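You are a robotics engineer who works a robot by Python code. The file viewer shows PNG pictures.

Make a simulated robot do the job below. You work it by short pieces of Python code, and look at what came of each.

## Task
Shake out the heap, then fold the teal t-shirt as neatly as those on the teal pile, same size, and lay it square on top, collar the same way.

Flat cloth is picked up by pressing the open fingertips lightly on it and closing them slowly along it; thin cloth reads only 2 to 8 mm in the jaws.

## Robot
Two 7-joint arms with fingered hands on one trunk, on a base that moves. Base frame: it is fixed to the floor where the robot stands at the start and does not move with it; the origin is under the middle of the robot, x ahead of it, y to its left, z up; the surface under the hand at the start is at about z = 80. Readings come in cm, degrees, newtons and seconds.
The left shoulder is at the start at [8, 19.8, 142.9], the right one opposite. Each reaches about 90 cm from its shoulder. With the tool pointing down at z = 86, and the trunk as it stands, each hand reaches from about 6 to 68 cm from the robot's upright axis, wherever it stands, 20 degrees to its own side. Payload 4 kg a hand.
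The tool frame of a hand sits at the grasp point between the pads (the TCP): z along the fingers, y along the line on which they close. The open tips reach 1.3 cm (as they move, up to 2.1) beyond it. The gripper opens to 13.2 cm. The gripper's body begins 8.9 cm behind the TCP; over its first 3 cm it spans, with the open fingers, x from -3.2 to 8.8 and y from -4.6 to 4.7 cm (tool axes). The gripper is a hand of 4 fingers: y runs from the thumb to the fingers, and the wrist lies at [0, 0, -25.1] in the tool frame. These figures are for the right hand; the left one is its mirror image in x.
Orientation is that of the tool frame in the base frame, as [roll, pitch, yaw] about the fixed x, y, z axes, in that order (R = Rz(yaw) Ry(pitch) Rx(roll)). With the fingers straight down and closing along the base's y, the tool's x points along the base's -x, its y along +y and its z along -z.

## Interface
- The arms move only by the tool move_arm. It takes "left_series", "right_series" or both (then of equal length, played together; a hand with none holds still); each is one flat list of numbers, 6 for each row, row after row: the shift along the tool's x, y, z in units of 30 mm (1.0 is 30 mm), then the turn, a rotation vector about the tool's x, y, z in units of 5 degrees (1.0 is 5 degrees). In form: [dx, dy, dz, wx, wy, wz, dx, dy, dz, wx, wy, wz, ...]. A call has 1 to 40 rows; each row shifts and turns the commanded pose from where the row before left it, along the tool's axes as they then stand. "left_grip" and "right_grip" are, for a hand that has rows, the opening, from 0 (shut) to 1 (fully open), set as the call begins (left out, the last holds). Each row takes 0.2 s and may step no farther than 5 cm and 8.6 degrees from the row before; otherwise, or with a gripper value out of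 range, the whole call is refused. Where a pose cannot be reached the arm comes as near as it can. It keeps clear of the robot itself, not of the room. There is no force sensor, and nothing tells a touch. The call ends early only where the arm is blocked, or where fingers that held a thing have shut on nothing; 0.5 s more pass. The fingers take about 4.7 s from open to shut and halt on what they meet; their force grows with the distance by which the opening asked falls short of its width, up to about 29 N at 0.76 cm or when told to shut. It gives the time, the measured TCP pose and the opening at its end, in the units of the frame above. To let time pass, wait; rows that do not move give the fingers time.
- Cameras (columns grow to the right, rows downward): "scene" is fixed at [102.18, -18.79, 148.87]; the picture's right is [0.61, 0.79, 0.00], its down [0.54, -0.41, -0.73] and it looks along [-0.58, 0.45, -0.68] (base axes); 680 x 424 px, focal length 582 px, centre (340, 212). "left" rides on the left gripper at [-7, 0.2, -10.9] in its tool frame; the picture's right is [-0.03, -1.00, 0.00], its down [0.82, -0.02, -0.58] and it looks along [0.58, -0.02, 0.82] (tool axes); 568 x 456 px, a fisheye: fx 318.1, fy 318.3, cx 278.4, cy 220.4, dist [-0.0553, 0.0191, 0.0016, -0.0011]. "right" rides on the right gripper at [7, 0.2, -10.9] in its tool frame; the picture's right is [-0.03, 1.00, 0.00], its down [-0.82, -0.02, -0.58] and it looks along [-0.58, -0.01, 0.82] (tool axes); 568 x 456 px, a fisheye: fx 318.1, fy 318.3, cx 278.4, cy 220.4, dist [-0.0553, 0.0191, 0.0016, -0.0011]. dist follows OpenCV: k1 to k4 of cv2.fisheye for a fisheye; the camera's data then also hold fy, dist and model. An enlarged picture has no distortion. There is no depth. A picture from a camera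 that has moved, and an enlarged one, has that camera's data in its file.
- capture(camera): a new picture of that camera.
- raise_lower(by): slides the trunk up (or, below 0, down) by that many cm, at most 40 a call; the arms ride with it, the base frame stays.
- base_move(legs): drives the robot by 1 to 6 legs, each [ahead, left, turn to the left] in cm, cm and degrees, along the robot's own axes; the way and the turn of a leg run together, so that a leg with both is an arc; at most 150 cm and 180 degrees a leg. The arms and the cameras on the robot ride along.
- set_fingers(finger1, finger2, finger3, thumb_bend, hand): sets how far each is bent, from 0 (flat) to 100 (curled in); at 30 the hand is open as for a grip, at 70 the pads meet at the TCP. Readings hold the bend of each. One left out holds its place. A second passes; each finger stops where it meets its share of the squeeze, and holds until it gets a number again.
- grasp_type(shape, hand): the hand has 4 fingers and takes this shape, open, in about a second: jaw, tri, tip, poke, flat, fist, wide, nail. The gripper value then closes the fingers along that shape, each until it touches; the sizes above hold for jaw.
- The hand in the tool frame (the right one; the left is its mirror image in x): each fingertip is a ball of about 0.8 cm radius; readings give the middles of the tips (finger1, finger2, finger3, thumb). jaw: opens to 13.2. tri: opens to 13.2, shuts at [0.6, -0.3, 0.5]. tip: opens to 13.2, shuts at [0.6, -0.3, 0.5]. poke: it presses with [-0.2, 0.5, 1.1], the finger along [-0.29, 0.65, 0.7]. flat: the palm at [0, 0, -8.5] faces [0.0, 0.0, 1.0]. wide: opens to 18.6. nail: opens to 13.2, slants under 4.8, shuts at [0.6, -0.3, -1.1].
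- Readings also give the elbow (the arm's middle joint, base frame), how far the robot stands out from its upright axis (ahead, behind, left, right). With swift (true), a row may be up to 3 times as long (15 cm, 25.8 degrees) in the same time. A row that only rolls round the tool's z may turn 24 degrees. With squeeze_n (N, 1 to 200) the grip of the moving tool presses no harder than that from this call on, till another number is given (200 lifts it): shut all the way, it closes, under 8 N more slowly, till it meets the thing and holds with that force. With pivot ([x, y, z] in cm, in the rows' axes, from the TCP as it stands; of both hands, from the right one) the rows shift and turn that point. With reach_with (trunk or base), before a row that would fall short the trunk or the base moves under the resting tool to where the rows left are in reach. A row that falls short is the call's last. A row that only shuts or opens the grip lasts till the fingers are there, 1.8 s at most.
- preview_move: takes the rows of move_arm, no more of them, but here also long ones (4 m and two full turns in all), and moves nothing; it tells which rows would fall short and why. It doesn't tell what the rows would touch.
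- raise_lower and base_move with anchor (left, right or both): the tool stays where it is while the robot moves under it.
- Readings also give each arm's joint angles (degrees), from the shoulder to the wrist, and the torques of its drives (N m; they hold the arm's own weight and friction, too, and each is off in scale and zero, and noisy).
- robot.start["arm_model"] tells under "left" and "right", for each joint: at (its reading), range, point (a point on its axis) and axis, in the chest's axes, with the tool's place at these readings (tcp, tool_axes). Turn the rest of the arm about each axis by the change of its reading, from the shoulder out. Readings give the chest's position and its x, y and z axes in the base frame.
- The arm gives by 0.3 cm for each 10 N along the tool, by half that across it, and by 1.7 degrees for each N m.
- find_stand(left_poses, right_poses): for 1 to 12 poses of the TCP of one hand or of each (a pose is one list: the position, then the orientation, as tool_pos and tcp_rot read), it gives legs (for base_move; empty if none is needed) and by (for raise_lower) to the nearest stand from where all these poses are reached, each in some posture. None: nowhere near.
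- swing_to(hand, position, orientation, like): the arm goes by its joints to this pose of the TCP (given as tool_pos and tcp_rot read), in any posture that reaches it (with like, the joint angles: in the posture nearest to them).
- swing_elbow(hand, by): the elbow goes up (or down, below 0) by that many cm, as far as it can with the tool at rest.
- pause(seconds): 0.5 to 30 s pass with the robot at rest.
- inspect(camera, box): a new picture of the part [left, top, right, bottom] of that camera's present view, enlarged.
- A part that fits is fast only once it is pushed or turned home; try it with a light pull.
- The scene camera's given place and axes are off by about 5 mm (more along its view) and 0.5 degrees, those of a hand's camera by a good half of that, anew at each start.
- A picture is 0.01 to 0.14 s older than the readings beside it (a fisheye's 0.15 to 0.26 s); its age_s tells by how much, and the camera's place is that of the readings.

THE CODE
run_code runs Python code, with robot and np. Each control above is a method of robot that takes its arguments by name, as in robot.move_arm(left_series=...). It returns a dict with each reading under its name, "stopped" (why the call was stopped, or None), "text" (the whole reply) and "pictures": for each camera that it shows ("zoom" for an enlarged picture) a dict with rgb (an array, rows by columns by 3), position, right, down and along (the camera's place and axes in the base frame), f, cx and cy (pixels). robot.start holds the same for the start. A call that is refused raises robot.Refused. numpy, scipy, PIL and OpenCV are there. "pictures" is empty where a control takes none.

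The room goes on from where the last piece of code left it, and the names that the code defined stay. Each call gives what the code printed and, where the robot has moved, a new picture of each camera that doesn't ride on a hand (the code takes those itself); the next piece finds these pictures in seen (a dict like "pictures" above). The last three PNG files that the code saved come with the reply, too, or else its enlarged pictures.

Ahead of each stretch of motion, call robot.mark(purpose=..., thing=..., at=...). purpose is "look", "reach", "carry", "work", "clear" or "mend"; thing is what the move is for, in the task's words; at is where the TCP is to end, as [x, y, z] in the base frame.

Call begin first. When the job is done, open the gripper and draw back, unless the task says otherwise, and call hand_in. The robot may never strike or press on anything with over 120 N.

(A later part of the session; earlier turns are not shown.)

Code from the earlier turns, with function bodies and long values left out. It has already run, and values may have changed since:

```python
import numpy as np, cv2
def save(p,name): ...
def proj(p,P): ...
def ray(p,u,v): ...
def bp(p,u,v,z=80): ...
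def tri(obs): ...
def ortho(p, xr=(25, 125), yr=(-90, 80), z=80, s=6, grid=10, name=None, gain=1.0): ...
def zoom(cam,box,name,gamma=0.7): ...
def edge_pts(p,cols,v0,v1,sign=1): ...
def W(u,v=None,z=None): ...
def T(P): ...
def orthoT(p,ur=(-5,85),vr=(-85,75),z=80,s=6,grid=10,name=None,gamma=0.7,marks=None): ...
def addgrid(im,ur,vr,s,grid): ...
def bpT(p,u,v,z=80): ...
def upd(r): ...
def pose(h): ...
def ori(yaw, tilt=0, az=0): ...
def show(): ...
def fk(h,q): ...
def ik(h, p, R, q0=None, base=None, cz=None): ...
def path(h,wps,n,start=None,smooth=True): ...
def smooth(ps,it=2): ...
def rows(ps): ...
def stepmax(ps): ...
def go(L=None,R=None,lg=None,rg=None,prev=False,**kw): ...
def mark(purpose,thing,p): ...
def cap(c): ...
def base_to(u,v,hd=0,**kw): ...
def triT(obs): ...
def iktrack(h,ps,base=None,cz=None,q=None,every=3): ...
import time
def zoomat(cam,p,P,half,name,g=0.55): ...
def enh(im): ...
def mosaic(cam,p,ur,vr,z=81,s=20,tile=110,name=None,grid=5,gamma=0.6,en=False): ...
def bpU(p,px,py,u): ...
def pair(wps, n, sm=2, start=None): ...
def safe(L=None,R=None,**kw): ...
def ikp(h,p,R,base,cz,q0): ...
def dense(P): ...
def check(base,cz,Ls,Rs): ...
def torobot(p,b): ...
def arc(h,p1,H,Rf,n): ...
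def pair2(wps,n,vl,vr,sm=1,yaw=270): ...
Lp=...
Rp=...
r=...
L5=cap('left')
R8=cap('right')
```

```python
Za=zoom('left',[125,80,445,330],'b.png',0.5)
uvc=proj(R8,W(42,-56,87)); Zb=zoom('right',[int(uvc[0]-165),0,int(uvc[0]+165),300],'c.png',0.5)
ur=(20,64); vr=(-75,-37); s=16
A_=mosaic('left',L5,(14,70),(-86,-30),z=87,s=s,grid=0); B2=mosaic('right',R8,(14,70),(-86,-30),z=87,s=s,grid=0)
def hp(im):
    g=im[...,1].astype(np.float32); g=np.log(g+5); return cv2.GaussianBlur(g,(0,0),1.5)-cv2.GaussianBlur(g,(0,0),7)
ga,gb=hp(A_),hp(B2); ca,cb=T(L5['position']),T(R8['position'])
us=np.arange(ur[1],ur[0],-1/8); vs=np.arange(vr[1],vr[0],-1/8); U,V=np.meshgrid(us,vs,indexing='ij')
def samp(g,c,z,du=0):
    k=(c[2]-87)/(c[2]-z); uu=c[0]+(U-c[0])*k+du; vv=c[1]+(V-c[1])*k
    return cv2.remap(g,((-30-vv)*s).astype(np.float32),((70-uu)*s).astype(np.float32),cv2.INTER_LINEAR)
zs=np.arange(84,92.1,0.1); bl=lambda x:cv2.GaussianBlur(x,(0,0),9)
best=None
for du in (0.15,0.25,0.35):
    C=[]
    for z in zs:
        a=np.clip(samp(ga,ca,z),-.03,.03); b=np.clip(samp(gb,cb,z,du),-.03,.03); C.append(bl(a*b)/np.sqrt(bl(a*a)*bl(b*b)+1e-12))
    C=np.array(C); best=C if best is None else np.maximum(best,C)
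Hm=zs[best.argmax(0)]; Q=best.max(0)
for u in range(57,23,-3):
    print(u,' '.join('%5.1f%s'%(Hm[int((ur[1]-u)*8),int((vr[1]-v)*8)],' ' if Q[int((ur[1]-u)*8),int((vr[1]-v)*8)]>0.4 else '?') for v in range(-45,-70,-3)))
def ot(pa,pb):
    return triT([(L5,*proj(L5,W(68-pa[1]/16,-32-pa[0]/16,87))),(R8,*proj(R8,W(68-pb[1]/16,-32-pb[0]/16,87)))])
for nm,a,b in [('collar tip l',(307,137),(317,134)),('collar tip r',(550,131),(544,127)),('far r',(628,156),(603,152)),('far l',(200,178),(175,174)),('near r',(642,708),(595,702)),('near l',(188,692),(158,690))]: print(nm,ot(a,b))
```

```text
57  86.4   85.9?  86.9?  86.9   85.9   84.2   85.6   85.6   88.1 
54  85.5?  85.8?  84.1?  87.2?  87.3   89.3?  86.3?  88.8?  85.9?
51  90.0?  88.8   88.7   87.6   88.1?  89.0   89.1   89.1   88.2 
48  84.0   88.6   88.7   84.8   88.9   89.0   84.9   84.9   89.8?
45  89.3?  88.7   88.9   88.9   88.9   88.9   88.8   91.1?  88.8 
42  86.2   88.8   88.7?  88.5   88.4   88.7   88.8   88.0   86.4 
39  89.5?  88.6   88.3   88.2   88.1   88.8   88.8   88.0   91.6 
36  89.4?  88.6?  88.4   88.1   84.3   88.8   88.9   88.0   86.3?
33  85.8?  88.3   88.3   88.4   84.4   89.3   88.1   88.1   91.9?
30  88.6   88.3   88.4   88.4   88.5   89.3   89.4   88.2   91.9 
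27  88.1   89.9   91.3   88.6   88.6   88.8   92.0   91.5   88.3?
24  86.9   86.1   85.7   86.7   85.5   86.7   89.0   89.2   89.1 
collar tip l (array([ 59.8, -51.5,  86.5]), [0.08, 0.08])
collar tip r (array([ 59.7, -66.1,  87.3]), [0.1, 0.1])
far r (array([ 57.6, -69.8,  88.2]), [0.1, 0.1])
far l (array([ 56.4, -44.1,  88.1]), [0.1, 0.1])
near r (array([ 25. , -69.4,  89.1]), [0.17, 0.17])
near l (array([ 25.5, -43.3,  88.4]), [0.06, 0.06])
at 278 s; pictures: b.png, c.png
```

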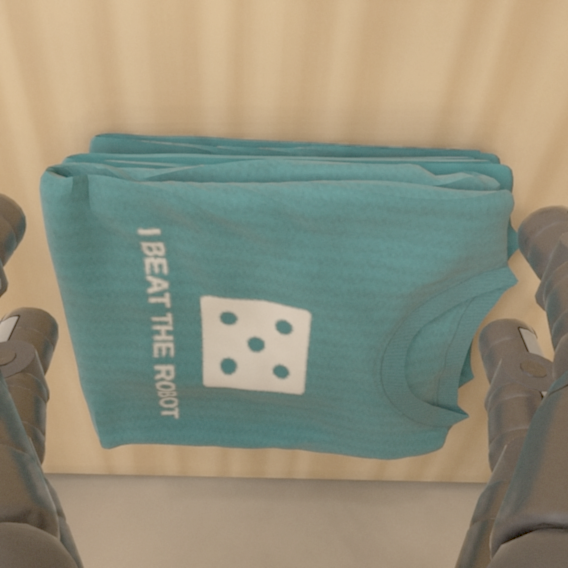

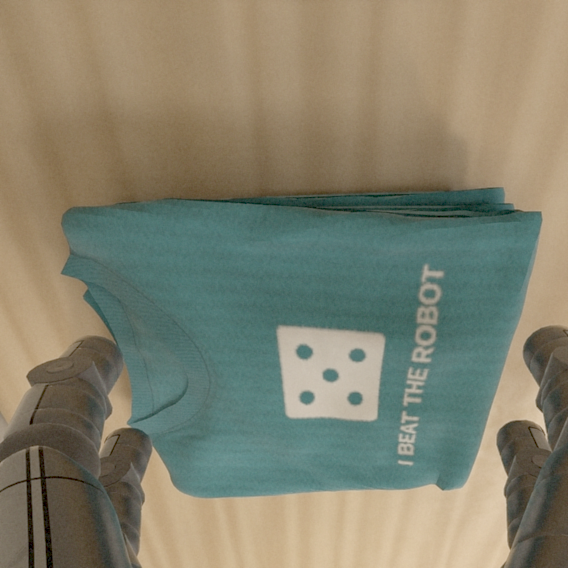

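Request:
hand_in()

```text
Handed in.
```

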